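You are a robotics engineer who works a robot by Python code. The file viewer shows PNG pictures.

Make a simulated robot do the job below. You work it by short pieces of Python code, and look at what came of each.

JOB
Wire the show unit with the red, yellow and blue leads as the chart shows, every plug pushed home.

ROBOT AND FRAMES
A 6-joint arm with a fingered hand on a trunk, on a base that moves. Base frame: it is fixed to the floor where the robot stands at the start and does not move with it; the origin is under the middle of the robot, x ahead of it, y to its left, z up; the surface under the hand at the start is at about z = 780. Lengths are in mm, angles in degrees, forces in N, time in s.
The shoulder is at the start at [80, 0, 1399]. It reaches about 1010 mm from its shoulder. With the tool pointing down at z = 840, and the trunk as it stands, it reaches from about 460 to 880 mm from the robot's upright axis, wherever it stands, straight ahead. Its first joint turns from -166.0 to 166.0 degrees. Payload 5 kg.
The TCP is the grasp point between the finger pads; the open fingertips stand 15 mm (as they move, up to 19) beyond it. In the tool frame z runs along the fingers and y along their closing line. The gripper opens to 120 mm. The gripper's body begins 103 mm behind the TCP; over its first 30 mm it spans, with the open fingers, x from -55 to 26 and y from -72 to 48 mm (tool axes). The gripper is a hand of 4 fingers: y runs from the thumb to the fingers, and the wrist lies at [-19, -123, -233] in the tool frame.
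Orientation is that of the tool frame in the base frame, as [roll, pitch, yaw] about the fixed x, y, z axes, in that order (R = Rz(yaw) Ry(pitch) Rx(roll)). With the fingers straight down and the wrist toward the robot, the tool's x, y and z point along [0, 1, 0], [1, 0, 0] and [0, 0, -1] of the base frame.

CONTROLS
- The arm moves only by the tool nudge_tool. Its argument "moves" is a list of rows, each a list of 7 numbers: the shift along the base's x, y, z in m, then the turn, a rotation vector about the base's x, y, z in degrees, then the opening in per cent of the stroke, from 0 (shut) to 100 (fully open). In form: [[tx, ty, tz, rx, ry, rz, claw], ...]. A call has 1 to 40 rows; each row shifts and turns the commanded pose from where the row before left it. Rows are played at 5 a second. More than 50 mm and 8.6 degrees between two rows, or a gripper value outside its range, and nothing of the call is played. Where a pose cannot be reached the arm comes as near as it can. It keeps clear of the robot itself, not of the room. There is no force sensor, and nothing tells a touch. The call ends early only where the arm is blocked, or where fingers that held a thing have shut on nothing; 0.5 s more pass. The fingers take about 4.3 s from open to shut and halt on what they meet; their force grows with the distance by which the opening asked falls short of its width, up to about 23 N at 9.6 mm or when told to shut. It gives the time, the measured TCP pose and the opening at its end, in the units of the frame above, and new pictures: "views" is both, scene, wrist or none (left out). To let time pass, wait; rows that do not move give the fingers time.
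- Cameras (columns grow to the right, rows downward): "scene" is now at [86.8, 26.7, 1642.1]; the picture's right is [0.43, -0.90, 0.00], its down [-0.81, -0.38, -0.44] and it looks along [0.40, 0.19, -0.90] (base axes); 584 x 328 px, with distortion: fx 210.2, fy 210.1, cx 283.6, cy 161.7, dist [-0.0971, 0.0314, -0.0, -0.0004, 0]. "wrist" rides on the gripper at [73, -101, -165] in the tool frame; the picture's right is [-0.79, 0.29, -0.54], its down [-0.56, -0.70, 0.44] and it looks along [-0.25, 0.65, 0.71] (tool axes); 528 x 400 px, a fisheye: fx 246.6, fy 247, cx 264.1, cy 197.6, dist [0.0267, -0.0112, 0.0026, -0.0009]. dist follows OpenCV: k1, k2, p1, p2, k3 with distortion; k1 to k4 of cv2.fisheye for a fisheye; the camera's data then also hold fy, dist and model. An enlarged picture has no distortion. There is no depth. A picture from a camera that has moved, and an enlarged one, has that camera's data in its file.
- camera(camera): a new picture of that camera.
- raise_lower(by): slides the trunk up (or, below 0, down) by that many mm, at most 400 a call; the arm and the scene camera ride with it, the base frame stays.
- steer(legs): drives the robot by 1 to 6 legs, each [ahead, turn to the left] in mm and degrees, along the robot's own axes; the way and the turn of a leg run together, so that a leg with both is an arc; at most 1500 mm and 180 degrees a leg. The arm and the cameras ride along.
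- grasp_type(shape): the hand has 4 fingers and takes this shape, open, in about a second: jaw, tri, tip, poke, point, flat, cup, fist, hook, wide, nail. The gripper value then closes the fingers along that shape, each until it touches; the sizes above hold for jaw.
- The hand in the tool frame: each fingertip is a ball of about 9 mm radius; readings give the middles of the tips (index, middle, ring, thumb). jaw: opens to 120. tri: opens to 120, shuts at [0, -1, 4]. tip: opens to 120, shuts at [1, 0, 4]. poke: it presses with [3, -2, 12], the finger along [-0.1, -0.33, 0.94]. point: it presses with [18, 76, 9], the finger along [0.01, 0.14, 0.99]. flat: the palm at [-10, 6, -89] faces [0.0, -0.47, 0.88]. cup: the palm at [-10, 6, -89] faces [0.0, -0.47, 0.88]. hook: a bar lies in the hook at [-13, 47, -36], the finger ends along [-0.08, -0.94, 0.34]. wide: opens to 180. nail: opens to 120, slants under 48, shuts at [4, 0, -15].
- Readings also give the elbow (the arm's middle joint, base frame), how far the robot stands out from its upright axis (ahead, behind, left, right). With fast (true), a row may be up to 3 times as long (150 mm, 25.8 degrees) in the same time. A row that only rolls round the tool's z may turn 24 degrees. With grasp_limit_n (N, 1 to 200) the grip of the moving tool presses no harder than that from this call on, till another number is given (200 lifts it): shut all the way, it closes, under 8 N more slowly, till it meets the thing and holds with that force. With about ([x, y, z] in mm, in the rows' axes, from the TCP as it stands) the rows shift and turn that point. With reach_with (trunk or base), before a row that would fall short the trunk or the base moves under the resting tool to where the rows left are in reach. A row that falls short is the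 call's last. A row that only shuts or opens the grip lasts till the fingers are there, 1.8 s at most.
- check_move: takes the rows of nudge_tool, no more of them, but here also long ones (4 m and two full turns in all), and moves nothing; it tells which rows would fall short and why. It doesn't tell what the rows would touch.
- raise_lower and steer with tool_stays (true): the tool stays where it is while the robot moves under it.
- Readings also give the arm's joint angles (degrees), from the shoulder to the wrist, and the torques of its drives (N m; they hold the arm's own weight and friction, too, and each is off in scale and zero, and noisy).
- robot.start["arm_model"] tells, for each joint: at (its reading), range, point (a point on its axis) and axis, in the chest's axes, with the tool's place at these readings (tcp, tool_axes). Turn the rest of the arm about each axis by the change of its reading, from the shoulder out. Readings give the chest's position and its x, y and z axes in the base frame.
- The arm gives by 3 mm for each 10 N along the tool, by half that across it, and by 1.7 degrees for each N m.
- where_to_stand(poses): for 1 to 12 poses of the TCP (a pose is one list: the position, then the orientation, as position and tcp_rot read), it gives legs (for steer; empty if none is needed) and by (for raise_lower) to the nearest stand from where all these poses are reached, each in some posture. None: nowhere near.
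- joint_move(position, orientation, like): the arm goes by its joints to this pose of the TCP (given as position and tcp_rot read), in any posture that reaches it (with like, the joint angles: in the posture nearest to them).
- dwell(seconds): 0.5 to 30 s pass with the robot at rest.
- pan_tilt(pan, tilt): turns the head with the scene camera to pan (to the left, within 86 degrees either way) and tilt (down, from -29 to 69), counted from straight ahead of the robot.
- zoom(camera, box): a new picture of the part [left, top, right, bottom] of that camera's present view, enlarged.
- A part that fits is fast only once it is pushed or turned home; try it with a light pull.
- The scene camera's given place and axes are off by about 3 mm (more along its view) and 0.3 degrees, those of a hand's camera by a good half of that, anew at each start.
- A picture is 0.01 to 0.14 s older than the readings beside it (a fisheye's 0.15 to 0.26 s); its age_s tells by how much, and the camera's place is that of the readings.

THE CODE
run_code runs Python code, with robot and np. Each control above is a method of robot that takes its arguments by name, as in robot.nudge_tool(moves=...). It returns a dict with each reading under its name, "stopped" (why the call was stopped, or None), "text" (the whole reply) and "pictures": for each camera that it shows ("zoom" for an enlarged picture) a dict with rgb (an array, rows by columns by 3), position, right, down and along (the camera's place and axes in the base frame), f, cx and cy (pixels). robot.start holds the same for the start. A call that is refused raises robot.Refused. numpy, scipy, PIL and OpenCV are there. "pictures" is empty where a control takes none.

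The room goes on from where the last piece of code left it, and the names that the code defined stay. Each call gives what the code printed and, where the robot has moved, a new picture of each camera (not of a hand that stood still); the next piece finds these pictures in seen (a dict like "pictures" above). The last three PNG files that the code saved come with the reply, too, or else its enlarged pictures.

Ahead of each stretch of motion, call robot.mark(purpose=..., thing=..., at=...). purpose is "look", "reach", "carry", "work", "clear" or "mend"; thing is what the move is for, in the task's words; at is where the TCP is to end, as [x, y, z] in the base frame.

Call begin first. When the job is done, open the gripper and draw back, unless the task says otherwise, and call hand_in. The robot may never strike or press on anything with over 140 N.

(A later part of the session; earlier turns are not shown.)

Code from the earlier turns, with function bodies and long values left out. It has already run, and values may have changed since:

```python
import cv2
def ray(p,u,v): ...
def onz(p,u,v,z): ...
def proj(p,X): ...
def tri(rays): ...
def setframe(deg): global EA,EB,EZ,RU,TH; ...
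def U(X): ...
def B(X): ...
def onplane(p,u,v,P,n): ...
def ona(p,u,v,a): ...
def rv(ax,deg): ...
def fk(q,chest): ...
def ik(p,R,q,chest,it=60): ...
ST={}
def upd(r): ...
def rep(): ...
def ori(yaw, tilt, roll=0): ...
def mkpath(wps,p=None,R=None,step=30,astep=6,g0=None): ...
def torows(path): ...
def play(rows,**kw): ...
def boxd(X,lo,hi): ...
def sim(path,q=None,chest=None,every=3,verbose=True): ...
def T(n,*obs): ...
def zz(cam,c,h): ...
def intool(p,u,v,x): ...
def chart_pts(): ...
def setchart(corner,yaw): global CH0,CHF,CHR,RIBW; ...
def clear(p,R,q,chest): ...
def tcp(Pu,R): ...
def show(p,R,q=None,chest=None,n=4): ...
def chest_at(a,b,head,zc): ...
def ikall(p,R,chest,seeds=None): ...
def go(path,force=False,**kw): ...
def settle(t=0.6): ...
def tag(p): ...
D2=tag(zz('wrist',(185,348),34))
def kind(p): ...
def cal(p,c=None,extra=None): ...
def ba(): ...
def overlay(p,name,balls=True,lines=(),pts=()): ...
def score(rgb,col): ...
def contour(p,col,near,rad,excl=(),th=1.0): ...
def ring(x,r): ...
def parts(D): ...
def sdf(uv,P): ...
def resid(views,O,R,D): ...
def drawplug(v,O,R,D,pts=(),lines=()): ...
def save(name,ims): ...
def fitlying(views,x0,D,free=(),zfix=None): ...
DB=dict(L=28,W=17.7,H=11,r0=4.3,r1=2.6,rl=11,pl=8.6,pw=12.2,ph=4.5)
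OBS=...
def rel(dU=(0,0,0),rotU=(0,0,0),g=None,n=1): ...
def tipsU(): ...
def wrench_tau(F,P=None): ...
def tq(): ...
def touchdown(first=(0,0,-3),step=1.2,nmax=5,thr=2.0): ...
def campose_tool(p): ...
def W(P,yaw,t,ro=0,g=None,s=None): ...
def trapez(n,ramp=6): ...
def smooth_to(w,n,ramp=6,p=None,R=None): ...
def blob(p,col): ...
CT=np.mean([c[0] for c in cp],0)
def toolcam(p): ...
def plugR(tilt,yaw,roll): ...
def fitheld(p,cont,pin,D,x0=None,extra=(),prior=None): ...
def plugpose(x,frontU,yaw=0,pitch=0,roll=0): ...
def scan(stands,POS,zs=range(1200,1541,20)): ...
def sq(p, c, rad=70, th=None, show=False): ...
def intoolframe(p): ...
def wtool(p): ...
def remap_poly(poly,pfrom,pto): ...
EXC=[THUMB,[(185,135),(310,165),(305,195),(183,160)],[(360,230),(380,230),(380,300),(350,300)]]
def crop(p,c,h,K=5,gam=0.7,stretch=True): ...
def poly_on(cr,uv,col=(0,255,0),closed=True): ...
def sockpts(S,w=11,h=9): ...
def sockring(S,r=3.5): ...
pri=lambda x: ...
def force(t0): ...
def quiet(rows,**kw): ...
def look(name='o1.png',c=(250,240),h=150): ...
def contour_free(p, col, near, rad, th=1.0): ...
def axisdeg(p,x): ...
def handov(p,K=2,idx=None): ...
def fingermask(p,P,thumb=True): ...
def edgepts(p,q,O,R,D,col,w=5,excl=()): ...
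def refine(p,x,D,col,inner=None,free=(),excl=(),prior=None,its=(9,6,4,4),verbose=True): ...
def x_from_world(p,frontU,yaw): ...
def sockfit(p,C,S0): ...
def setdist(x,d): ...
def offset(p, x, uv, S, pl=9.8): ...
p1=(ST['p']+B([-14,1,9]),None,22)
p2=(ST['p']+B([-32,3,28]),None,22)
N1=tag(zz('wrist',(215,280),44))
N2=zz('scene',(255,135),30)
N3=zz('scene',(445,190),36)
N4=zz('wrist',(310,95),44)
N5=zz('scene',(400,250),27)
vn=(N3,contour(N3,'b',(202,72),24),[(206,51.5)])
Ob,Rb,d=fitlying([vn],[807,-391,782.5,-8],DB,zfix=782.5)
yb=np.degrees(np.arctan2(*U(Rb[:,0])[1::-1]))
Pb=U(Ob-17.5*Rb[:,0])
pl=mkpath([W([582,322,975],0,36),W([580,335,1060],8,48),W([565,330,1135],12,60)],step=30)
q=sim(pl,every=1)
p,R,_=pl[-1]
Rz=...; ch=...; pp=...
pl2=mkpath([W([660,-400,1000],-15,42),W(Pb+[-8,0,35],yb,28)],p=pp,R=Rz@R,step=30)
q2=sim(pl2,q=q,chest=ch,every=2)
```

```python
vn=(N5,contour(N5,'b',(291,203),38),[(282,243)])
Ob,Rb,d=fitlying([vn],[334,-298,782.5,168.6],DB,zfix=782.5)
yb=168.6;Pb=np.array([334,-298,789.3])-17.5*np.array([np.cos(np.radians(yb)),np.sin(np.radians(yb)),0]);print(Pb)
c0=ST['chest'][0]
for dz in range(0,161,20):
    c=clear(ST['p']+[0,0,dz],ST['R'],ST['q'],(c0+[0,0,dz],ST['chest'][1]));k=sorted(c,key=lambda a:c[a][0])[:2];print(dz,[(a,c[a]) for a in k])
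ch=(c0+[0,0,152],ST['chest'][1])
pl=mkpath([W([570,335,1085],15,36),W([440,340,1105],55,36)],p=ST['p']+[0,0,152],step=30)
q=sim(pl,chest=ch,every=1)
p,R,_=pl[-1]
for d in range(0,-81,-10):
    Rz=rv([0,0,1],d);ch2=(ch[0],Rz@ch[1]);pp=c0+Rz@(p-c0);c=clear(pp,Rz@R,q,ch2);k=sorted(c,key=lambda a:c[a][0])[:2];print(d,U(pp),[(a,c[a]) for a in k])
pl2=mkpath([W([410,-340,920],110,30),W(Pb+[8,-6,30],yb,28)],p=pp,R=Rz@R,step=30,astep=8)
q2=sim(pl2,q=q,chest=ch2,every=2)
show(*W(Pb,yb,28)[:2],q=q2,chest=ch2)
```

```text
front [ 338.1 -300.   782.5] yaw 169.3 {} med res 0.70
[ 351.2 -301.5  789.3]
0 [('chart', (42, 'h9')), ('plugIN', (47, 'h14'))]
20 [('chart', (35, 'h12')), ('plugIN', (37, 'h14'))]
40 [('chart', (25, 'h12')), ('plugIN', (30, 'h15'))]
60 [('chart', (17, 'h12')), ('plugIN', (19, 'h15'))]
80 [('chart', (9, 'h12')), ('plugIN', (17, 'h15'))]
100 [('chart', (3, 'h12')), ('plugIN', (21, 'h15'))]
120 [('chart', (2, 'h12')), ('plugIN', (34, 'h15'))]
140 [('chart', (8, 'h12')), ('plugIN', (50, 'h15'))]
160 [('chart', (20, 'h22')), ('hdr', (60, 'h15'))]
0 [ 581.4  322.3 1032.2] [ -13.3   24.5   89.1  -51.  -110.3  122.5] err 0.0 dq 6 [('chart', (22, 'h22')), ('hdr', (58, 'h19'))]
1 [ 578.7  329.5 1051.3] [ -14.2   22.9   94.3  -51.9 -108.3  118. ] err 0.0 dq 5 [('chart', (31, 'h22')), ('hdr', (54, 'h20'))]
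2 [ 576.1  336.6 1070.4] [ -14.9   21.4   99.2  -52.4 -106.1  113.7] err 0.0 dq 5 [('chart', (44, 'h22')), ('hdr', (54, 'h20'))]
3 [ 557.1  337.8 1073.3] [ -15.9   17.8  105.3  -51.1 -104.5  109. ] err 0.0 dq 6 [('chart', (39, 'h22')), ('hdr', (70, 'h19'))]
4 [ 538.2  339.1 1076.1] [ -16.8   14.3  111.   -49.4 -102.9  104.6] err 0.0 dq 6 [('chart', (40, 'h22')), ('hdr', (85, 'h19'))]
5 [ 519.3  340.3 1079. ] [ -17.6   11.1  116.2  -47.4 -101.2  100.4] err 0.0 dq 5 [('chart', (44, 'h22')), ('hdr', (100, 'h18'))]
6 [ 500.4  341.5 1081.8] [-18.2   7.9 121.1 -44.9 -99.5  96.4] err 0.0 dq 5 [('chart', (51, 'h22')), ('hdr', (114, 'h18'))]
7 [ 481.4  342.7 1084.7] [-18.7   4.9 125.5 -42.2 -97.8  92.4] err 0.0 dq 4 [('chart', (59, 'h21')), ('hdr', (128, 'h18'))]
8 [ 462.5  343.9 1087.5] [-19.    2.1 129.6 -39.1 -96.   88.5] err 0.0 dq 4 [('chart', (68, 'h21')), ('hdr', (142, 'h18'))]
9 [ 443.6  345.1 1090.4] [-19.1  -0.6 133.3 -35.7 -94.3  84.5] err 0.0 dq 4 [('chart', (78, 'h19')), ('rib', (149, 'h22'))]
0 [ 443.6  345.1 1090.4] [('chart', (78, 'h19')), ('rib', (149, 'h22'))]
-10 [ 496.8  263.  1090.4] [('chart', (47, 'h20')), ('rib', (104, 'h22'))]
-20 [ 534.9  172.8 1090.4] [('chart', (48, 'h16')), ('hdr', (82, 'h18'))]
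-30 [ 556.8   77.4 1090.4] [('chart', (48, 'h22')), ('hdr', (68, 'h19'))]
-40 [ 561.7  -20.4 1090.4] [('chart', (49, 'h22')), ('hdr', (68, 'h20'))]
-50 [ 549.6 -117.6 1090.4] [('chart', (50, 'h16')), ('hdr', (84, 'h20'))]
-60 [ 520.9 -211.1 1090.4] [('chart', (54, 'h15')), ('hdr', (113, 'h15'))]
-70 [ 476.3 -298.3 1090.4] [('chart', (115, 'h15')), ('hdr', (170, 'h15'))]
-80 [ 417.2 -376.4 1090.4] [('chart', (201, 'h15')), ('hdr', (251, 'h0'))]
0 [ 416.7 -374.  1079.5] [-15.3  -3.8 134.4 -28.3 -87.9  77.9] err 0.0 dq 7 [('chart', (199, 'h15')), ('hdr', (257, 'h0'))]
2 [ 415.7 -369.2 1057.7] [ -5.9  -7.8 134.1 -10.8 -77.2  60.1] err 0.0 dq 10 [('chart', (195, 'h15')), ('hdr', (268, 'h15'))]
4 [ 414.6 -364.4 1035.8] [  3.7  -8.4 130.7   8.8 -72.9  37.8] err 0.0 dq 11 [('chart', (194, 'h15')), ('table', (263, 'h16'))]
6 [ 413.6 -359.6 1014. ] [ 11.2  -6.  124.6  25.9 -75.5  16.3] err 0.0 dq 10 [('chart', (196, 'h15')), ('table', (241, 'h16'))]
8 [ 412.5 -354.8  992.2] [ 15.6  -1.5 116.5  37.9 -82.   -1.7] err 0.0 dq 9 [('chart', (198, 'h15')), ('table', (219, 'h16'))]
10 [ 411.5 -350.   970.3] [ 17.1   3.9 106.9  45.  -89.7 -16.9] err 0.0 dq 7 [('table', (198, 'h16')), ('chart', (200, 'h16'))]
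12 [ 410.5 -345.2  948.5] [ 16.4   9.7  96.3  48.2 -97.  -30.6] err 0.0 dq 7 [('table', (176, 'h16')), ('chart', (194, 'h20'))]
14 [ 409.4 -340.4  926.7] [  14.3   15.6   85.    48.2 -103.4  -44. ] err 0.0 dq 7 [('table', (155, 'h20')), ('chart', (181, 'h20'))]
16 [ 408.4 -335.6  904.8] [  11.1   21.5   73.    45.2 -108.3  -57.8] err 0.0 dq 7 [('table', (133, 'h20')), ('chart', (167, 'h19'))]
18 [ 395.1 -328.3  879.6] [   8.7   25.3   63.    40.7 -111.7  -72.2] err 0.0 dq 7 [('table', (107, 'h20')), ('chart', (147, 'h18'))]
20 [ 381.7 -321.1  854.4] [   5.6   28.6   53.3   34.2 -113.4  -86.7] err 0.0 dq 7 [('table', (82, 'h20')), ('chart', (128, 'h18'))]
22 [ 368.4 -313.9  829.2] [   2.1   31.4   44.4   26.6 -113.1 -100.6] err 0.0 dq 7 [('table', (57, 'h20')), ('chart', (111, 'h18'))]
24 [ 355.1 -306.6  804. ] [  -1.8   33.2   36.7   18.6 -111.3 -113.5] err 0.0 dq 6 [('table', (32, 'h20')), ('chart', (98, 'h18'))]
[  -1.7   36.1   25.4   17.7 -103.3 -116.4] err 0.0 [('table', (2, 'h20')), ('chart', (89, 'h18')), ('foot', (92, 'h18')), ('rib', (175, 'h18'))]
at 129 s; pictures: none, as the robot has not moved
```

```python
robot.mark(purpose='reach',thing='blue lead',at=list(W(Pb,yb,28)[0]))
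play(rel((11,6,10),g=24))
upd(robot.raise_lower(by=147));rep()
pl=mkpath([W([570,337,1088],15,36),W([440,340,1108],55,36)],step=30)
sim(pl,every=4);go(pl)
upd(robot.steer(legs=[[0,-80]]));rep()
pl2=mkpath([W([410,-340,920],110,30),W(Pb+[8,-6,30],yb,28)],step=30,astep=8)
sim(pl2,every=6);go(pl2);settle()
O1=tag(zz('wrist',(262,258),44))
```

```text
t 129.4 stop None | U [595.7 322.7 870.3] open 28.1 q [ -11.9   28.8    0.    81.3  -49.8 -112.   126.7] 
 tips [[3.8, 24.1, -13.6], [-11.4, -4.9, -56.0], [-33.4, -9.0, -64.8], [3.0, -24.5, -17.0]] 
 torq [-0.17, 21.89, -0.14, 9.04, -1.54, 0.31, 0.1] chest [   0.9    0.5 1319.7] [2.1, -2.3, 58.5]
t 131.7 stop None | U [ 595.6  323.1 1017.4] open 28.1 q [ -11.9   28.8    0.    81.4  -49.8 -112.   126.7] 
 tips [[3.8, 24.1, -13.6], [-11.4, -4.9, -56.0], [-33.4, -9.0, -64.8], [3.0, -24.5, -17.0]] 
 torq [-0.47, 22.19, 0.03, 9.28, -1.66, 0.13, 0.03] chest [  -0.2    0.1 1466. ] [2.1, -2.3, 58.5]
0 [ 589.1  328.2 1036.1] [ -13.1   26.5   87.9  -51.3 -110.6  121.7] err 0.0 dq 6 [('chart', (32, 'h22')), ('hdr', (50, 'h20'))]
4 [ 538.2  340.5 1079.1] [ -16.8   15.2  111.6  -49.7 -103.8  103.5] err 0.0 dq 6 [('chart', (43, 'h22')), ('hdr', (85, 'h19'))]
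8 [ 462.5  344.2 1090.5] [-18.9   3.1 130.4 -39.2 -97.4  87.3] err 0.0 dq 4 [('chart', (70, 'h21')), ('hdr', (142, 'h18'))]
9 [ 443.6  345.1 1093.4] [-19.    0.4 134.2 -35.7 -95.8  83.4] err 0.0 dq 4 [('chart', (80, 'h19')), ('rib', (151, 'h22'))]
t 134.2 stop None | U [ 442.8  346.1 1094.5] open 28.1 q [-19.3   0.4   0.  134.4 -36.1 -96.1  83.2] 
 tips [[3.8, 24.1, -13.6], [-11.4, -4.9, -56.0], [-33.4, -9.0, -64.8], [3.0, -24.5, -17.0]] 
 torq [0.09, 10.83, 0.12, 8.6, -0.9, 1.33, 0.08] chest [  -0.     0.7 1465.5] [2.1, -2.3, 58.5]
t 138.6 stop None | U [ 415.4 -376.7 1094.6] open 28.1 q [-19.3   0.2   0.  134.4 -36.1 -96.1  83.3] 
 tips [[3.8, 24.1, -13.6], [-11.4, -4.9, -56.0], [-33.4, -9.0, -64.8], [3.0, -24.5, -17.0]] 
 torq [-0.9, 10.18, 0.08, 8.93, -1.05, 1.37, 0.08] chest [  -0.4   -0.6 1466.8] [1.0, -5.3, -21.6]
0 [ 415.  -374.3 1083.4] [-15.3  -2.8 135.5 -28.4 -89.8  76.7] err 0.0 dq 8 [('chart', (201, 'h15')), ('hdr', (260, 'h0'))]
6 [ 412.5 -359.8 1016.5] [ 11.1  -5.5 125.7  25.6 -77.   17. ] err 0.0 dq 10 [('chart', (197, 'h15')), ('table', (244, 'h16'))]
12 [ 410.  -345.2  949.5] [ 16.3   9.8  97.4  48.2 -97.7 -29.7] err 0.0 dq 7 [('table', (177, 'h16')), ('chart', (194, 'h20'))]
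18 [ 395.1 -328.3  879.6] [   8.5   25.1   64.3   41.  -112.5  -71.4] err 0.0 dq 7 [('table', (107, 'h20')), ('chart', (147, 'h18'))]
24 [ 355.1 -306.6  804. ] [  -2.    32.4   39.3   18.9 -112.9 -112.8] err 0.0 dq 6 [('table', (32, 'h20')), ('chart', (98, 'h18'))]
t 144.2 stop None | U [ 354.1 -306.   803.3] open 28.1 q [  -1.9   32.6    0.    38.7   18.9 -112.8 -112.8] 
 tips [[3.8, 24.1, -13.6], [-11.4, -4.9, -56.0], [-33.4, -9.0, -64.8], [3.0, -24.5, -17.0]] 
 torq [-0.2, 21.38, 0.06, 7.08, 0.61, -1.33, 0.05] chest [  -0.6   -0.6 1466.9] [1.0, -5.3, -21.5]
t 144.8 stop None | U [ 354.2 -306.1  803.3] open 28.1 q [  -1.8   32.6    0.    38.8   18.9 -112.8 -112.7] 
 tips [[3.8, 24.1, -13.6], [-11.4, -4.9, -56.0], [-33.4, -9.0, -64.8], [3.0, -24.5, -17.0]] 
 torq [-0.38, 20.79, 0.21, 7.56, 0.67, -1.39, 0.07] chest [  -0.5   -0.6 1466.9] [1.0, -5.3, -21.5]
at 145 s; pictures: scene, wrist, 242_zoom.png
```

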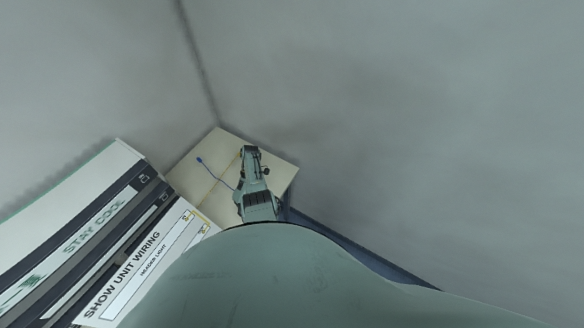

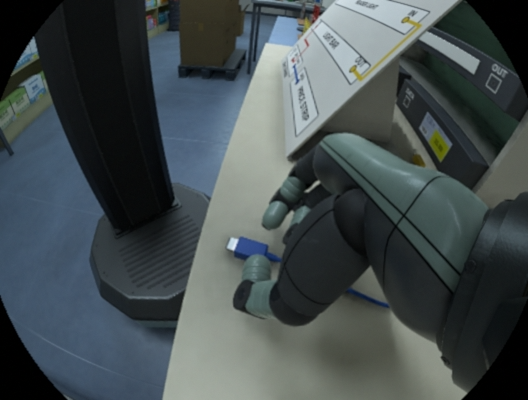

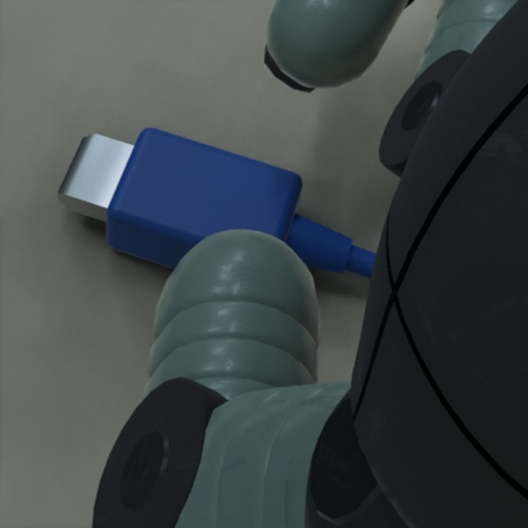

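```python
_parts0=parts
def parts(D):
    body,rel_,cab,pin=_parts0(D)
    if 'pw' in D:
        pin=np.array([[x,y*(D['pw']/2-s),zq*(D['ph']/2-s)] for x,s in((0,0),(D['pl']-1.6,0),(D['pl'],1.0)) for y in(-1,1) for zq in(-1,1)])
    return body,rel_,cab,pin
DB=dict(L=28,W=17.7,H=11.5,r0=4.15,r1=2.6,rl=11,pl=9.5,pw=12,ph=5)
x0=x_from_world(O1,[334,-298,782.8],168.6);print(x0)
inn=[(120,212),(170,226),(200,234)]
x,im=refine(O1,x0,DB,'b',inn,its=(14,9,6,4))
x,im2=refine(O1,x,DB,'b',inn,free=('W','H','pw','pl','ph'),its=(4,4),prior=lambda x:np.array([x[5]-x0[5],x[3]-x0[3]]*20)*0.5)
P,R=wtool(O1)
for d in (0,2,4):
    xx=setdist(x,np.linalg.norm(x[:3]-14*plugR(*x[3:])[:,0]-CT)+d);print(d,U(P+R@xx[:3]),U(ST['p']+ST['R']@xx[:3]))
save('o1.png',[im,im2])
```

```text
[ 9.   2.1 28.1 28.3  0.1  0.1]
front [11.1  0.7 21.2] ang [30.3  5.1 19.1] dist 220.4 {} med 0.44 n 113 world yaw,pitch [ 6.4 -1.9]
front [10.   5.8 25. ] ang [28.4  0.9  0.5] dist 226.2 {'W': 16.55, 'H': 13.57, 'pw': 15.38, 'pl': 8.78, 'ph': 9.42} med 0.16 n 182 world yaw,pitch [10.6 -0. ]
0 [ 335.3 -294.6  786. ] [ 335.  -296.3  786.1]
2 [ 335.3 -293.6  784.2] [ 335.  -295.3  784.3]
4 [ 335.3 -292.6  782.5] [ 335.  -294.3  782.6]
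at 145 s; pictures: o1.png
```

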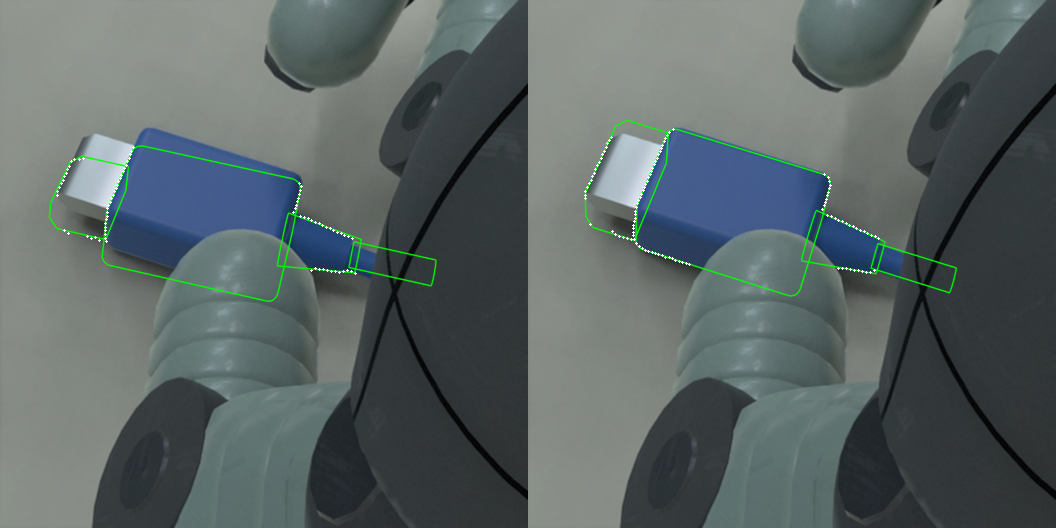

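```python
x,im=refine(O1,x,DB,'b',inn,its=(6,4,4))
x,im2=refine(O1,x,DB,'b',inn,free=('W','H','pw','pl','ph'),its=(4,3),prior=lambda x:np.array([x[5]-x0[5],x[3]-x0[3]]*20)*0.5)
xd=x_from_world(D2,[334,-298,782.8],168.6)
xd2,im3=refine(D2,xd,DB,'b',[(195,257),(305,305)],its=(14,9,6,4))
xd2,im3=refine(D2,xd2,DB,'b',[(195,257),(305,305)],free=('W','H','pw','pl','ph'),its=(4,3),prior=lambda x:np.array([x[5]-xd[5],x[3]-xd[3]]*20)*0.5)
for d in (0,2,4):
    xx=setdist(x,np.linalg.norm(x[:3]-14*plugR(*x[3:])[:,0]-CT)+d);print(d,U(P+R@xx[:3]),U(ST['p']+ST['R']@xx[:3]))
save('o1.png',[im,im2,im3])
```

```text
front [10.8  5.2 23.4] ang [27.4  1.   5.1] dist 224.6 {} med 0.36 n 203 world yaw,pitch [10.5  1. ]
front [ 9.8  6.4 25.7] ang [28.2  0.4  0.5] dist 227.1 {'W': 17.1, 'H': 13.61, 'pw': 12.45, 'pl': 9.36, 'ph': 4.48} med 0.15 n 242 world yaw,pitch [11.   0.1]
front [ 15.1 -94.1  81.8] ang [40.1 -1.3  1.8] dist 248.4 {} med 0.28 n 225 world yaw,pitch [11.5 -4. ]
front [ 14.8 -94.1  83.9] ang [36.1 -1.1  3.5] dist 251.5 {'W': 17.6, 'H': 12.43, 'pw': 12.35, 'pl': 9.73, 'ph': 1.43} med 0.18 n 259 world yaw,pitch [11.1 -0.1]
0 [ 335.3 -293.9  785.3] [ 335.  -295.6  785.4]
2 [ 335.3 -293.   783.6] [ 335.  -294.7  783.7]
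4 [ 335.3 -292.   781.8] [ 335.  -293.7  781.9]
at 145 s; pictures: o1.png
```

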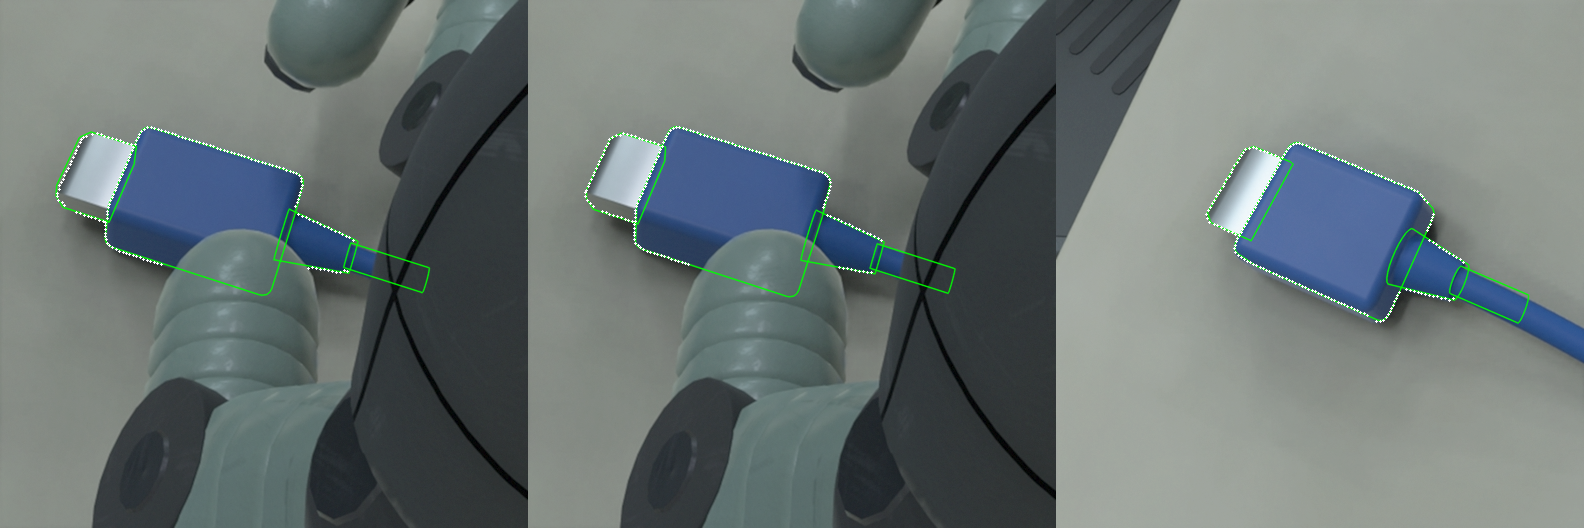

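```python
DB=dict(L=28,W=17.3,H=13.0,r0=4.15,r1=2.6,rl=11,pl=9.5,pw=12.4,ph=4.5)
Pb=np.array([352.3,-297.6,789.3]);yb=169
robot.mark(purpose='reach',thing='blue lead',at=list(W(Pb,yb,28)[0]))
pl=mkpath([W(Pb+[1,-0.5,16],yb,28),W(Pb+[0,0,2.5],yb,28,s=5)],step=8)
sim(pl,every=2)
go(pl);print(tipsU())
F=touchdown((0,0,-2.5),nmax=4)
O2=tag(zz('wrist',(268,250),40))
```

```text
0 [ 352.5 -303.2  798.9] [  -2.    32.3   38.4   18.8 -112.2 -112.9] err 0.0 dq 1 [('table', (27, 'h20')), ('chart', (94, 'h18'))]
2 [ 349.2 -297.3  790. ] [  -2.3   31.4   38.5   18.7 -111.2 -113.4] err 0.0 dq 0 [('table', (18, 'h20')), ('chart', (88, 'h18'))]
4 [ 348.5 -297.   781. ] [  -2.3   32.6   34.5   18.4 -108.6 -114.3] err 0.0 dq 2 [('table', (9, 'h20')), ('chart', (86, 'h18'))]
5 [ 348.2 -296.8  776.5] [  -2.3   33.4   32.3   18.2 -107.2 -114.9] err 0.0 dq 2 [('table', (4, 'h20')), ('chart', (86, 'h18'))]
t 146.3 stop None | U [ 349.6 -297.2  775.8] open 28.1 q [  -2.1   32.9    0.    33.5   18.4 -107.6 -115. ] 
 tips [[3.8, 24.1, -13.6], [-11.4, -4.9, -56.0], [-33.4, -9.0, -64.8], [3.0, -24.5, -17.0]] 
 torq [-0.19, 20.56, 0.2, 6.97, 0.73, -1.48, 0.03] chest [  -0.3   -0.6 1466.8] [1.0, -5.3, -21.5]
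[array([ 357.1, -274.2,  789.6]), array([ 350. , -322.3,  792.3])]
t 146.8 stop None | U [ 349.6 -295.9  775.7] open 28.5 q [  -2.2   33.3    0.    32.2   18.3 -106.9 -115.2] 
 tips [[3.6, 23.3, -14.6], [-11.4, -4.9, -56.0], [-33.4, -9.0, -64.8], [3.0, -24.5, -17.0]] 
 torq [-0.02, 19.6, 0.0, 5.83, 0.33, -0.44, -0.14] chest [  -0.6   -0.4 1467. ] [1.0, -5.3, -21.5]
  F~6.5 [0.17, -0.96, -1.14, -0.4, 1.04, -0.17] [array([ 357.6, -273.8,  790.3]), array([ 350. , -321. ,  792.1])]
at 147 s; pictures: scene, wrist, 247_zoom.png
```

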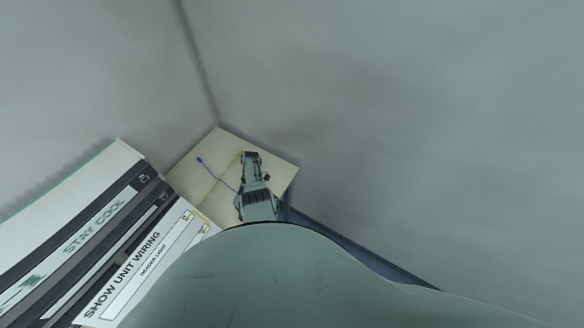

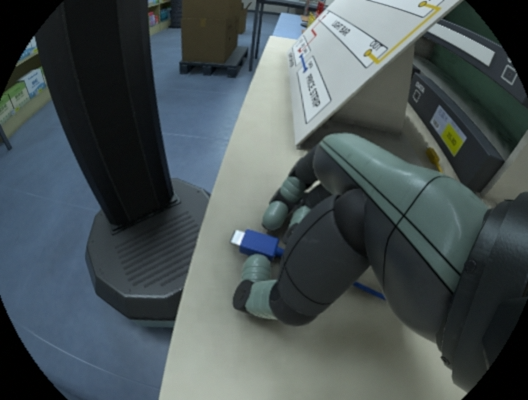

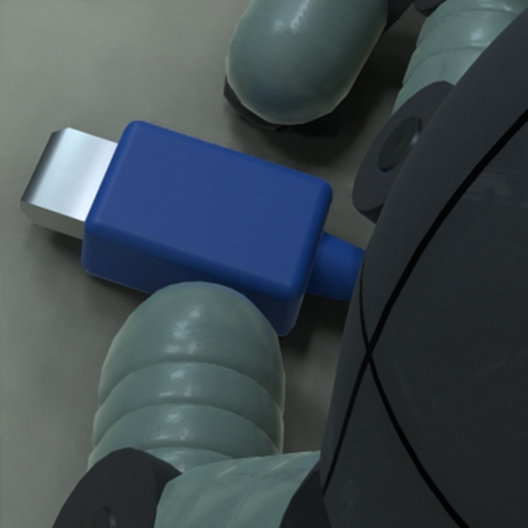

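```python
play(rel((-1,0,0),g=0)+rel(g=0,n=4),grasp_limit_n=5)
O3=tag(zz('wrist',(268,250),40))
robot.mark(purpose='carry',thing='blue lead',at=list(B([600,240,780])))
play(rel((0,0,8))+rel((2,-2,9)))
O4=tag(zz('wrist',(268,250),40));save('o1.png',[O3['rgb'],O4['rgb']])
```

```text
t 148.8 stop None | U [ 348.3 -295.6  774.6] open 13.6 q [  -2.1   32.9    0.    33.1   18.3 -107.2 -115.1] 
 tips [[4.2, 14.3, -14.5], [-10.6, -5.0, -65.6], [-32.8, -6.3, -74.9], [3.7, -19.4, -16.5]] 
 torq [-0.65, 19.12, 0.14, 6.63, 0.54, -1.08, 0.02] chest [  -0.5   -0.4 1466.9] [1.0, -5.3, -21.5]
t 149.7 stop None | U [ 349.7 -299.3  789.8] open 12.9 q [  -2.    31.     0.    39.4   18.9 -111.5 -113.6] 
 tips [[4.4, 14.0, -13.3], [-10.8, -4.0, -64.1], [-32.8, -5.9, -72.5], [3.7, -19.4, -16.5]] 
 torq [-0.42, 21.08, 0.09, 6.93, 0.54, -1.32, 0.06] chest [  -0.3   -0.7 1466.8] [1.0, -5.3, -21.5]
at 150 s; pictures: scene, wrist, o1.png
```

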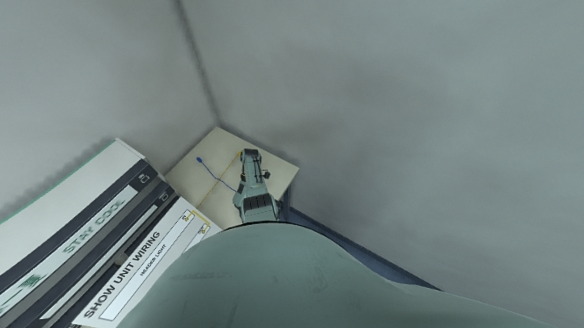

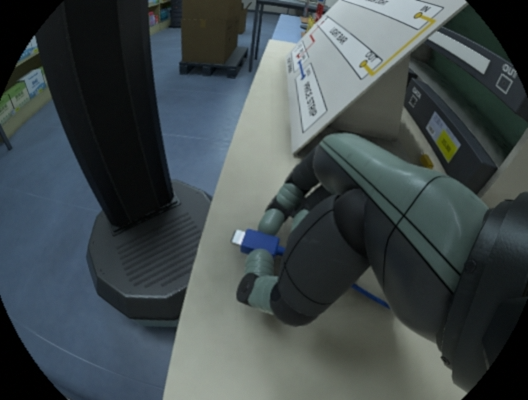

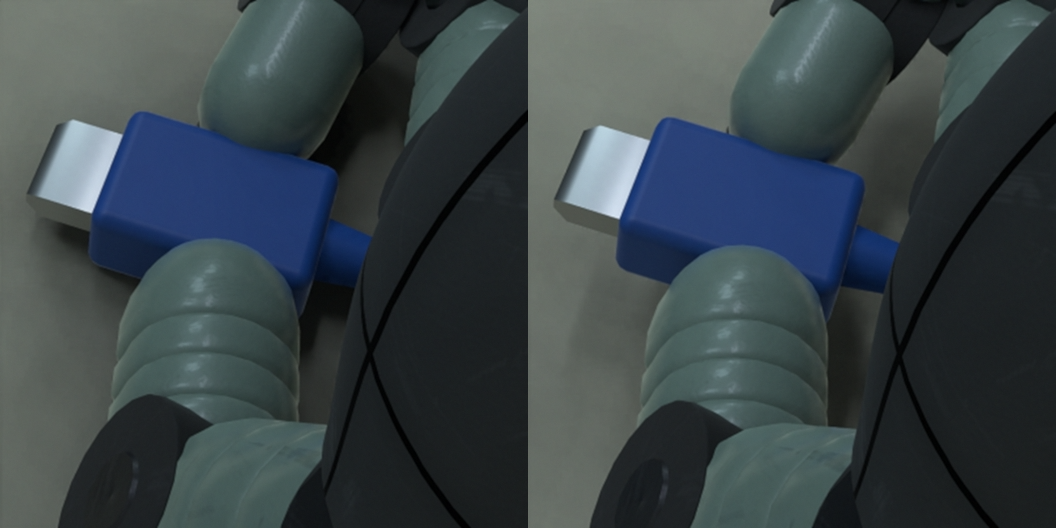

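```python
xb,im=refine(O4,[17,-3,-4,28,3,2],DB,'b',[(105,222),(300,287)],excl=[EXC[1]])
pl=mkpath([W([420,-330,900],110,32),W([560,-350,1060],50,48),W([670,-358,1165],12,62,s=22),W([690,-360,1235],3,66,s=10)],step=25)
q=sim(pl,every=6)
p2=smooth_to(W([555,-330,1300],-20,68),12,6,*pl[-1][:2])
q=sim(p2,q=q,every=6)
go(pl,grasp_limit_n=11)
go(smooth_to(W([555,-330,1300],-20,68),12,6))
O5=tag(zz('wrist',(268,250),40));O6=zz('wrist',(380,350),50);save('o1.png',[im,O5['rgb'],O6['rgb']])
```

```text
front [16.  -1.1 -3. ] ang [28.6  0.5 -0.7] dist 198.2 {} med 0.23 n 192 world yaw,pitch [10.5 -1.1]
0 [ 356.6 -301.9  799.3] [  -0.5   31.5   40.    22.1 -111.5 -108.9] err 0.0 dq 5 [('table', (27, 'h20')), ('chart', (94, 'h18'))]
6 [ 397.7 -317.3  856.4] [   7.1   26.5   57.5   39.7 -110.3  -75.5] err 0.0 dq 6 [('table', (84, 'h20')), ('chart', (134, 'h18'))]
12 [ 458.5 -330.   929.2] [  10.1   20.1   77.    51.8 -100.3  -39.8] err 0.0 dq 6 [('table', (156, 'h16')), ('chart', (171, 'h20'))]
18 [ 539.  -339.7 1017.6] [  6.2  14.7  95.6  50.4 -82.9  -1.7] err 0.0 dq 7 [('chart', (166, 'h15')), ('bar', (204, 'h20'))]
24 [ 623.8 -349.2 1100.8] [ -5.5  12.5 107.9  29.  -63.2  38.4] err 0.0 dq 7 [('hdr', (149, 'h15')), ('sideR', (161, 'h15'))]
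30 [ 687.  -356.5 1172.3] [-18.3  17.  109.6  -2.6 -57.9  75.1] err 0.0 dq 2 [('sideR', (131, 'h15')), ('hdr', (140, 'h15'))]
36 [ 702.7 -359.3 1225.5] [-22.2  21.4 110.9 -13.1 -62.4  85.2] err 0.0 dq 2 [('sideR', (147, 'h15')), ('hdr', (160, 'h15'))]
0 [ 699.5 -358.7 1227.1] [-22.4  21.2 111.6 -13.9 -62.9  85.7] err 0.0 dq 1 [('sideR', (147, 'h15')), ('hdr', (160, 'h15'))]
6 [ 615.6 -343.3 1267.6] [-28.5  16.8 126.9 -32.3 -77.1  95.2] err 0.0 dq 4 [('hdr', (173, 'h15')), ('sideR', (173, 'h15'))]
11 [ 567.3 -334.5 1290.9] [-32.7  16.1 133.6 -43.  -85.4  97.5] err 0.0 dq 1 [('hdr', (195, 'h15')), ('sideR', (203, 'h15'))]
t 157.7 stop None | U [ 704.2 -358.6 1226.3] open 11.8 q [-22.1  21.4   0.  111.  -12.5 -62.3  85. ] 
 tips [[4.4, 14.0, -13.3], [-10.7, -3.2, -66.9], [-32.2, -4.8, -77.4], [3.7, -19.4, -16.5]] 
 torq [-0.13, 19.7, 0.01, 10.34, -0.27, 2.09, -0.04] chest [  -0.3   -0.7 1466.8] [1.0, -5.3, -21.5]
t 160.6 stop None | U [ 567.1 -333.1 1291.4] open 11.8 q [-32.8  16.3   0.  133.7 -43.1 -85.8  97.3] 
 tips [[4.4, 14.0, -13.3], [-11.1, -3.8, -68.5], [-32.2, -4.8, -77.4], [3.7, -19.4, -16.5]] 
 torq [-0.65, 16.32, 0.16, 7.23, -0.89, 1.9, 0.02] chest [  -0.4   -0.6 1466.8] [1.0, -5.3, -21.5]
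at 161 s; pictures: scene, wrist, o1.png
```

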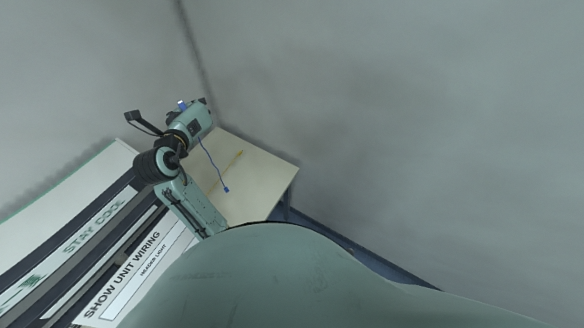

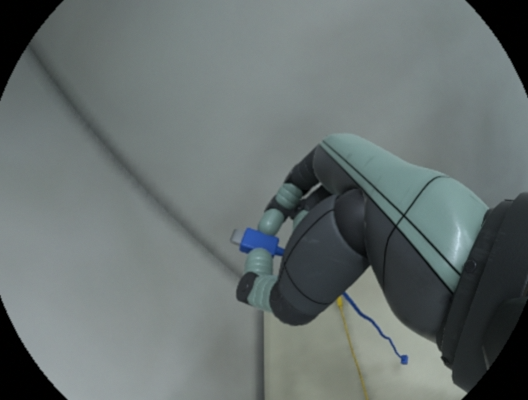

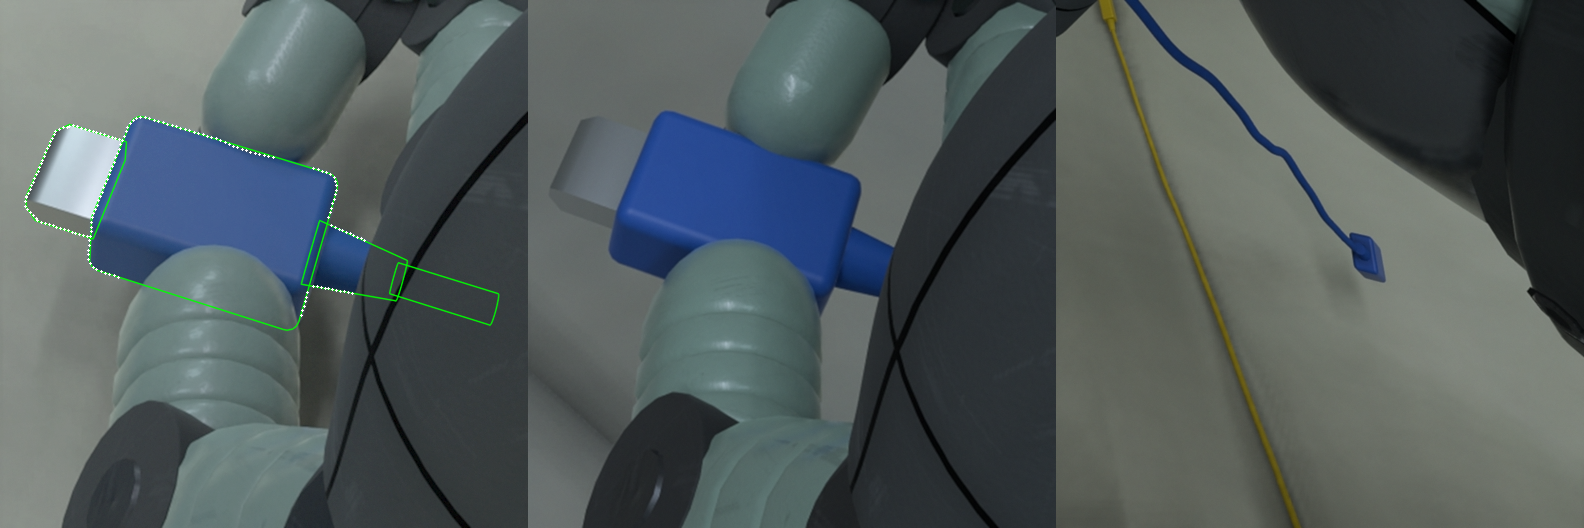

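```python
X,e=tri([ray(cal(seen['scene']),226,189),ray(cal(seen['wrist']),404,360)]);print(U(X),e,'radius',np.hypot(*X[:2]))
print([U(onz(cal(O6),*uv,X[2]+10)) for uv in[(295,235),(312,233),(320,268),(300,268)]])
if 580<np.hypot(*X[:2])<625:
    upd(robot.steer(legs=[[0,80]]));rep()
    X,e=tri([ray(cal(seen['scene']),226,189),ray(cal(seen['wrist']),404,360)])
```

```text
[ 496.5 -300.8  876.6] [2.112244429747025, 2.1122444297469287] radius 580.5561702493774
[array([ 495.9, -306.5,  886.6]), array([ 486.6, -306.2,  886.6]), array([ 491.2, -290.8,  886.6]), array([ 501.3, -292. ,  886.6])]
t 167.5 stop None | U [ 428.7  499.  1291.6] open 11.8 q [-33.   16.3   0.  133.6 -43.2 -85.9  97.3] 
 tips [[4.4, 14.0, -13.3], [-11.1, -3.8, -68.5], [-32.2, -4.8, -77.4], [3.7, -19.4, -16.5]] 
 torq [-0.07, 15.85, -0.02, 7.36, -0.8, 2.01, -0.03] chest [  -0.7   -0.1 1466.8] [1.8, -2.1, 58.1]
at 168 s; pictures: scene, wrist
```

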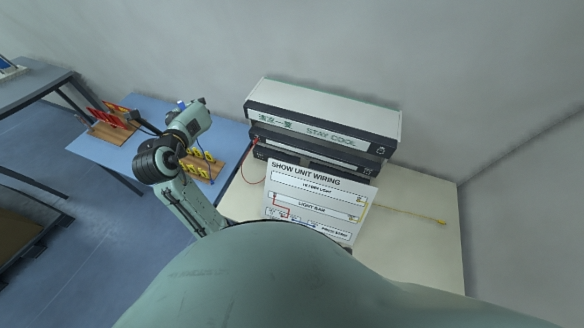

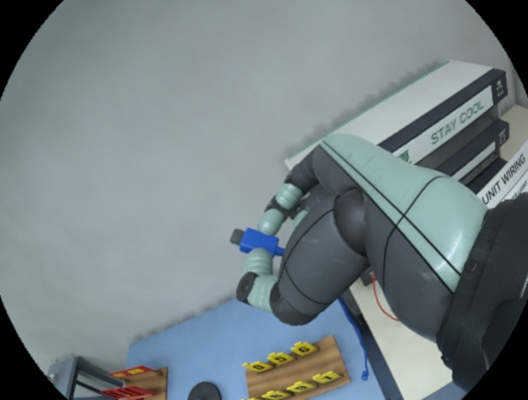

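```python
import time
for i in range(10):
    r=robot.camera(camera='wrist');p=r['pictures']['wrist'];a=p['rgb'].astype(np.float32)
    s=(a[...,2]-a[...,0])/(a.sum(2)+15);s[:335]=0;s[:,:335]=0
    dt=cv2.GaussianBlur((s>0.3).astype(np.float32),(0,0),2.5);v,u=np.unravel_index(dt.argmax(),dt.shape)
    print(r['text'][:40].replace('\n',' '),u,v,U(onz(cal(p),u,v,878)))
P1=zz('scene',(270,178),45)
for uv in [(241,170),(247,181),(258,183)]: print(U(onz(cal(seen['scene']),*uv,800)))
```

```text
taken 389 361 [398.6 463.6 878. ]
taken 389 361 [398.6 463.6 878. ]
taken 389 361 [398.6 463.6 878. ]
taken 389 361 [398.6 463.6 878. ]
taken 389 361 [398.6 463.6 878. ]
taken 389 361 [398.6 463.6 878. ]
taken 389 361 [398.6 463.6 878. ]
taken 389 361 [398.6 463.6 878. ]
taken 389 361 [398.6 463.6 878. ]
taken 389 360 [400.6 462.7 878. ]
[537.1 451.6 800. ]
[491.1 394.  800. ]
[501.  338.5 800. ]
at 171 s; pictures: 273_zoom.png
```

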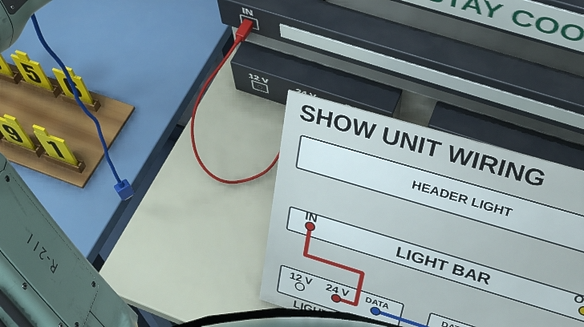

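```python
P2=tag(zz('wrist',(268,250),40))
xb,im=refine(P2,xb,DB,'b',[(100,213),(295,282)],excl=[EXC[1]],its=(12,9,6,4,4))
OBS['plug24']=((590,307,805),(640,321,819))
pa=smooth_to(W([518,427,1236],20,68),12,6)
q=sim(pa,every=6)
wl=[W([518,427,1218],20,68,s=3),W([445,410,1160],20,63),W([415,360,1112],18,58),W([450,340,1065],14,52),W([540,336,980],4,38),W([585,322,935],-3,30)]
pl=mkpath(wl,*pa[-1][:2],step=14)
q=sim(pl,q=q,every=4)
ch=(ST['chest'][0]-[0,0,70],ST['chest'][1])
pl2=mkpath([W([600,245,850],-8,25),W([604,234,820],-8,xb[3]),W([604,234,790],-8,xb[3])],pl[-1][0]-[0,0,70],pl[-1][1],step=14)
q=sim(pl2,q=q,chest=ch,every=2);show(*pl2[-1][:2],q=q,chest=ch,n=5)
save('o1.png',[im])
```

```text
front [17.1 -1.1 -3.9] ang [25.   0.2  2.2] dist 197.9 {} med 0.22 n 187 world yaw,pitch [36.4 38.9]
0 [ 431.2  497.4 1290.1] [-33.   16.4 133.1 -44.1 -86.   97.9] err 0.0 dq 1 [('hdr', (234, 'h19')), ('sideL', (263, 'h19'))]
6 [ 494.   455.6 1250. ] [-32.6  18.9 118.8 -64.3 -90.7 115.7] err 0.0 dq 4 [('hdr', (171, 'h20')), ('sideL', (202, 'h20'))]
11 [ 530.3  431.5 1226.9] [-30.3  22.7 107.6 -72.  -95.8 125.9] err 0.0 dq 1 [('hdr', (133, 'h20')), ('sideL', (166, 'h20'))]
0 [ 530.3  431.5 1223.9] [-30.3  22.4 107.4 -72.  -95.6 126.3] err 0.0 dq 0 [('hdr', (131, 'h20')), ('sideL', (165, 'h20'))]
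4 [ 530.3  431.5 1211.9] [-30.3  21.5 106.5 -71.8 -95.1 128. ] err 0.0 dq 0 [('hdr', (124, 'h20')), ('sideL', (160, 'h20'))]
8 [ 498.6  424.1 1183.6] [-33.2  17.9 108.4 -72.2 -98.1 129.3] err 0.0 dq 1 [('hdr', (142, 'h20')), ('chart', (163, 'h22'))]
12 [ 456.5  414.2 1149.8] [ -37.3   13.6  110.4  -72.5 -102.4  131. ] err 0.0 dq 1 [('chart', (153, 'h21')), ('hdr', (177, 'h20'))]
16 [ 436.   380.4 1117.2] [ -38.     8.6  113.6  -71.2 -105.4  131.8] err 0.0 dq 1 [('chart', (123, 'h19')), ('hdr', (198, 'h20'))]
20 [ 439.3  355.1 1081.6] [ -35.6    6.2  112.7  -68.  -106.6  133.1] err 0.0 dq 1 [('chart', (89, 'h19')), ('rib', (165, 'h21'))]
24 [ 469.4  341.8 1043. ] [ -30.     8.   106.8  -63.2 -106.1  134. ] err 0.0 dq 2 [('chart', (45, 'h19')), ('rib', (126, 'h18'))]
28 [ 508.1  339.1 1004.3] [ -24.2   13.2   96.6  -57.8 -106.1  135.3] err 0.0 dq 3 [('chart', (9, 'h18')), ('rib', (104, 'h18'))]
32 [546.8 336.5 965.6] [ -18.9   19.5   83.9  -52.7 -105.3  137.4] err 0.0 dq 3 [('chart', (12, 'h10')), ('plugIN', (56, 'h16'))]
36 [581.1 324.7 929. ] [ -13.8   26.3   69.9  -47.2 -104.3  140.6] err 0.0 dq 4 [('plugIN', (14, 'h15')), ('chart', (20, 'h12'))]
37 [589.7 321.8 919.8] [ -12.5   28.4   65.6  -45.8 -103.7  141.6] err 0.0 dq 4 [('plugIN', (9, 'h15')), ('chart', (27, 'h12'))]
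0 [592.  308.9 847.3] [ -11.2   27.8   66.4  -45.3 -103.9  140.7] err 0.0 dq 1 [('plug24', (35, 'h16')), ('low', (44, 'h16'))]
2 [596.5 283.1 842.1] [  -8.5   26.9   67.6  -44.4 -104.3  139. ] err 0.0 dq 1 [('plug24', (29, 'h16')), ('low', (37, 'h15'))]
4 [601.1 257.4 837. ] [  -5.8   26.2   68.5  -43.6 -104.6  137.3] err 0.0 dq 1 [('low', (29, 'h15')), ('plug24', (29, 'h15'))]
6 [604.7 240.9 824.5] [  -4.    25.8   67.3  -43.  -103.3  137.3] err 0.0 dq 1 [('bar', (19, 'h0')), ('plug24', (22, 'h15'))]
8 [607.4 233.5 804.5] [  -3.2   25.7   64.1  -42.6 -100.3  139. ] err 0.0 dq 2 [('bar', (8, 'h0')), ('plug24', (15, 'h15'))]
10 [607.4 233.5 784.5] [ -3.2  26.3  59.8 -42.2 -97.5 141.6] err 0.0 dq 2 [('bar', (8, 'h0')), ('table', (13, 'h20'))]
11 [607.4 233.5 774.5] [ -3.2  26.7  57.5 -42.  -96.1 142.9] err 0.0 dq 2 [('table', (3, 'h20')), ('bar', (8, 'h0'))]
[ -3.2  26.7  57.5 -42.  -96.1 142.9] err 0.0 [('table', (3, 'h20')), ('bar', (8, 'h0')), ('foot', (11, 'h22')), ('plug24', (13, 'h14')), ('chart', (13, 'fore'))]
at 171 s; pictures: o1.png
```

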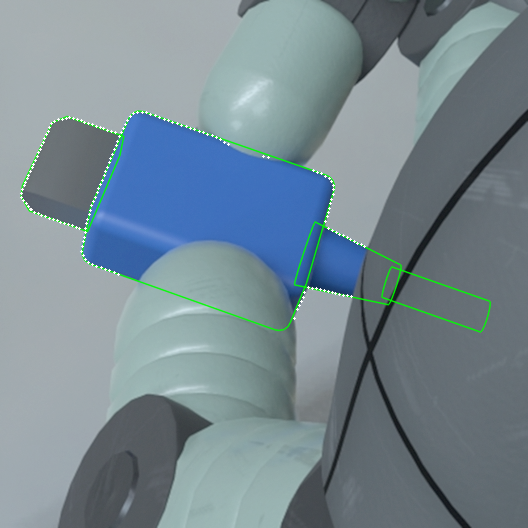

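```python
robot.mark(purpose='carry',thing='blue lead',at=list(W([602,234,790],-5,25)[0]))
pa=smooth_to(W([515,424,1236],20,68),12,6)
pl=mkpath([W([515,424,1218],20,68,s=3),W([445,408,1160],20,63)],*pa[-1][:2],step=11)
go(pa+pl)
P3=zz('scene',(245,185),40)
```

```text
t 177.3 stop None | U [ 456.9  413.8 1148.6] open 11.8 q [ -37.4   13.3    0.   110.7  -72.6 -102.2  131.2] 
 tips [[4.4, 14.0, -13.3], [-11.1, -3.8, -68.5], [-32.2, -4.8, -77.4], [3.7, -19.4, -16.5]] 
 torq [-0.06, 16.05, 0.18, 8.86, -1.71, 0.97, -0.06] chest [  -0.5   -0.4 1466.9] [1.8, -2.1, 58.1]
at 177 s; pictures: scene, wrist, 277_zoom.png
```

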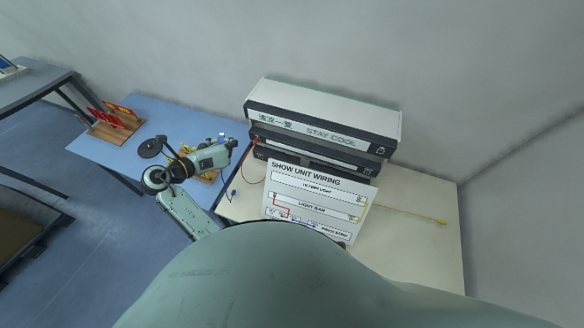

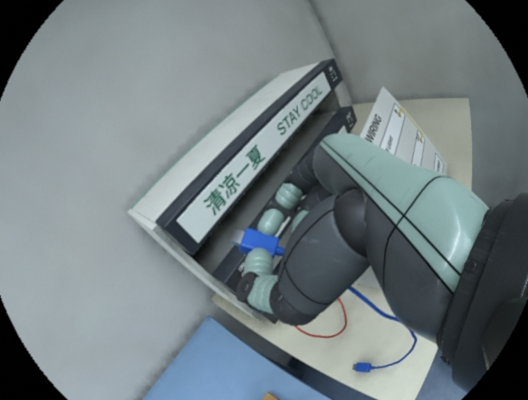

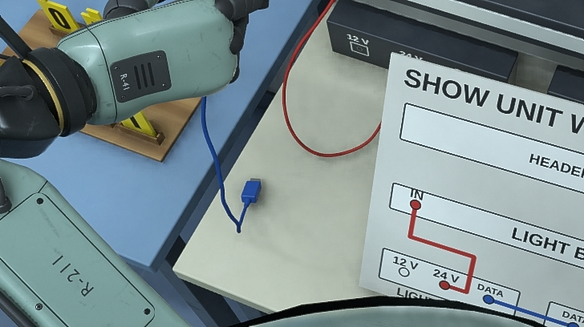

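```python
print(U(onz(cal(P3),251,192,784)),U(onz(cal(seen['wrist']),363,367,784)))
wl=[W([425,358,1112],16,58),W([462,342,1068],12,52),W([545,338,985],3,38),W([582,320,938],-3,30)]
pl=mkpath(wl,step=14)
q=sim(pl,every=3)
go(pl)
P4=zz('scene',(245,185),40)
```

```text
[415.  432.9 784. ] [413.  429.3 784. ]
0 [ 453.4  405.  1140.6] [ -37.3   12.3  110.8  -72.3 -102.9  131.7] err 0.0 dq 1 [('chart', (144, 'h21')), ('hdr', (180, 'h20'))]
3 [ 442.9  378.7 1116.7] [ -37.2    9.3  112.4  -71.4 -105.5  132.4] err 0.0 dq 1 [('chart', (119, 'h19')), ('hdr', (191, 'h20'))]
6 [ 443.1  357.7 1091.8] [ -35.6    7.6  112.1  -69.4 -107.1  133.3] err 0.0 dq 1 [('chart', (94, 'h19')), ('rib', (172, 'h21'))]
9 [ 464.6  347.5 1064.7] [ -31.7    8.6  108.2  -65.9 -106.8  134. ] err 0.0 dq 1 [('chart', (61, 'h19')), ('rib', (144, 'h18'))]
12 [ 489.6  342.8 1036.8] [ -27.5   11.2  102.4  -62.  -106.8  134.7] err 0.0 dq 2 [('chart', (32, 'h19')), ('rib', (121, 'h18'))]
15 [ 516.2  340.9 1008.4] [ -23.5   14.9   94.9  -58.  -106.7  135.7] err 0.0 dq 3 [('chart', (10, 'h18')), ('plugIN', (100, 'h16'))]
18 [542.9 339.  980.1] [ -19.9   19.2   86.1  -54.1 -106.2  137.1] err 0.0 dq 3 [('chart', (13, 'h17')), ('plugIN', (63, 'h16'))]
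21 [565.8 330.9 951.5] [ -16.2   23.3   77.2  -50.1 -105.6  138.9] err 0.0 dq 3 [('chart', (14, 'h11')), ('plugIN', (31, 'h15'))]
24 [586.7 319.8 922.8] [ -12.6   27.8   67.1  -46.  -104.4  141. ] err 0.0 dq 4 [('plugIN', (11, 'h15')), ('chart', (23, 'h12'))]
t 182.8 stop None | U [584.6 318.1 923.3] open 12.2 q [ -12.5   27.7    0.    67.5  -45.8 -104.8  140.7] 
 tips [[4.4, 14.0, -13.3], [-10.1, -3.1, -66.7], [-32.2, -4.8, -77.4], [3.7, -19.4, -16.5]] 
 torq [-0.7, 21.05, -0.07, 9.6, -1.67, -0.25, 0.04] chest [   0.    -0.4 1466.8] [1.8, -2.1, 58.1]
at 183 s; pictures: scene, wrist, 281_zoom.png
```

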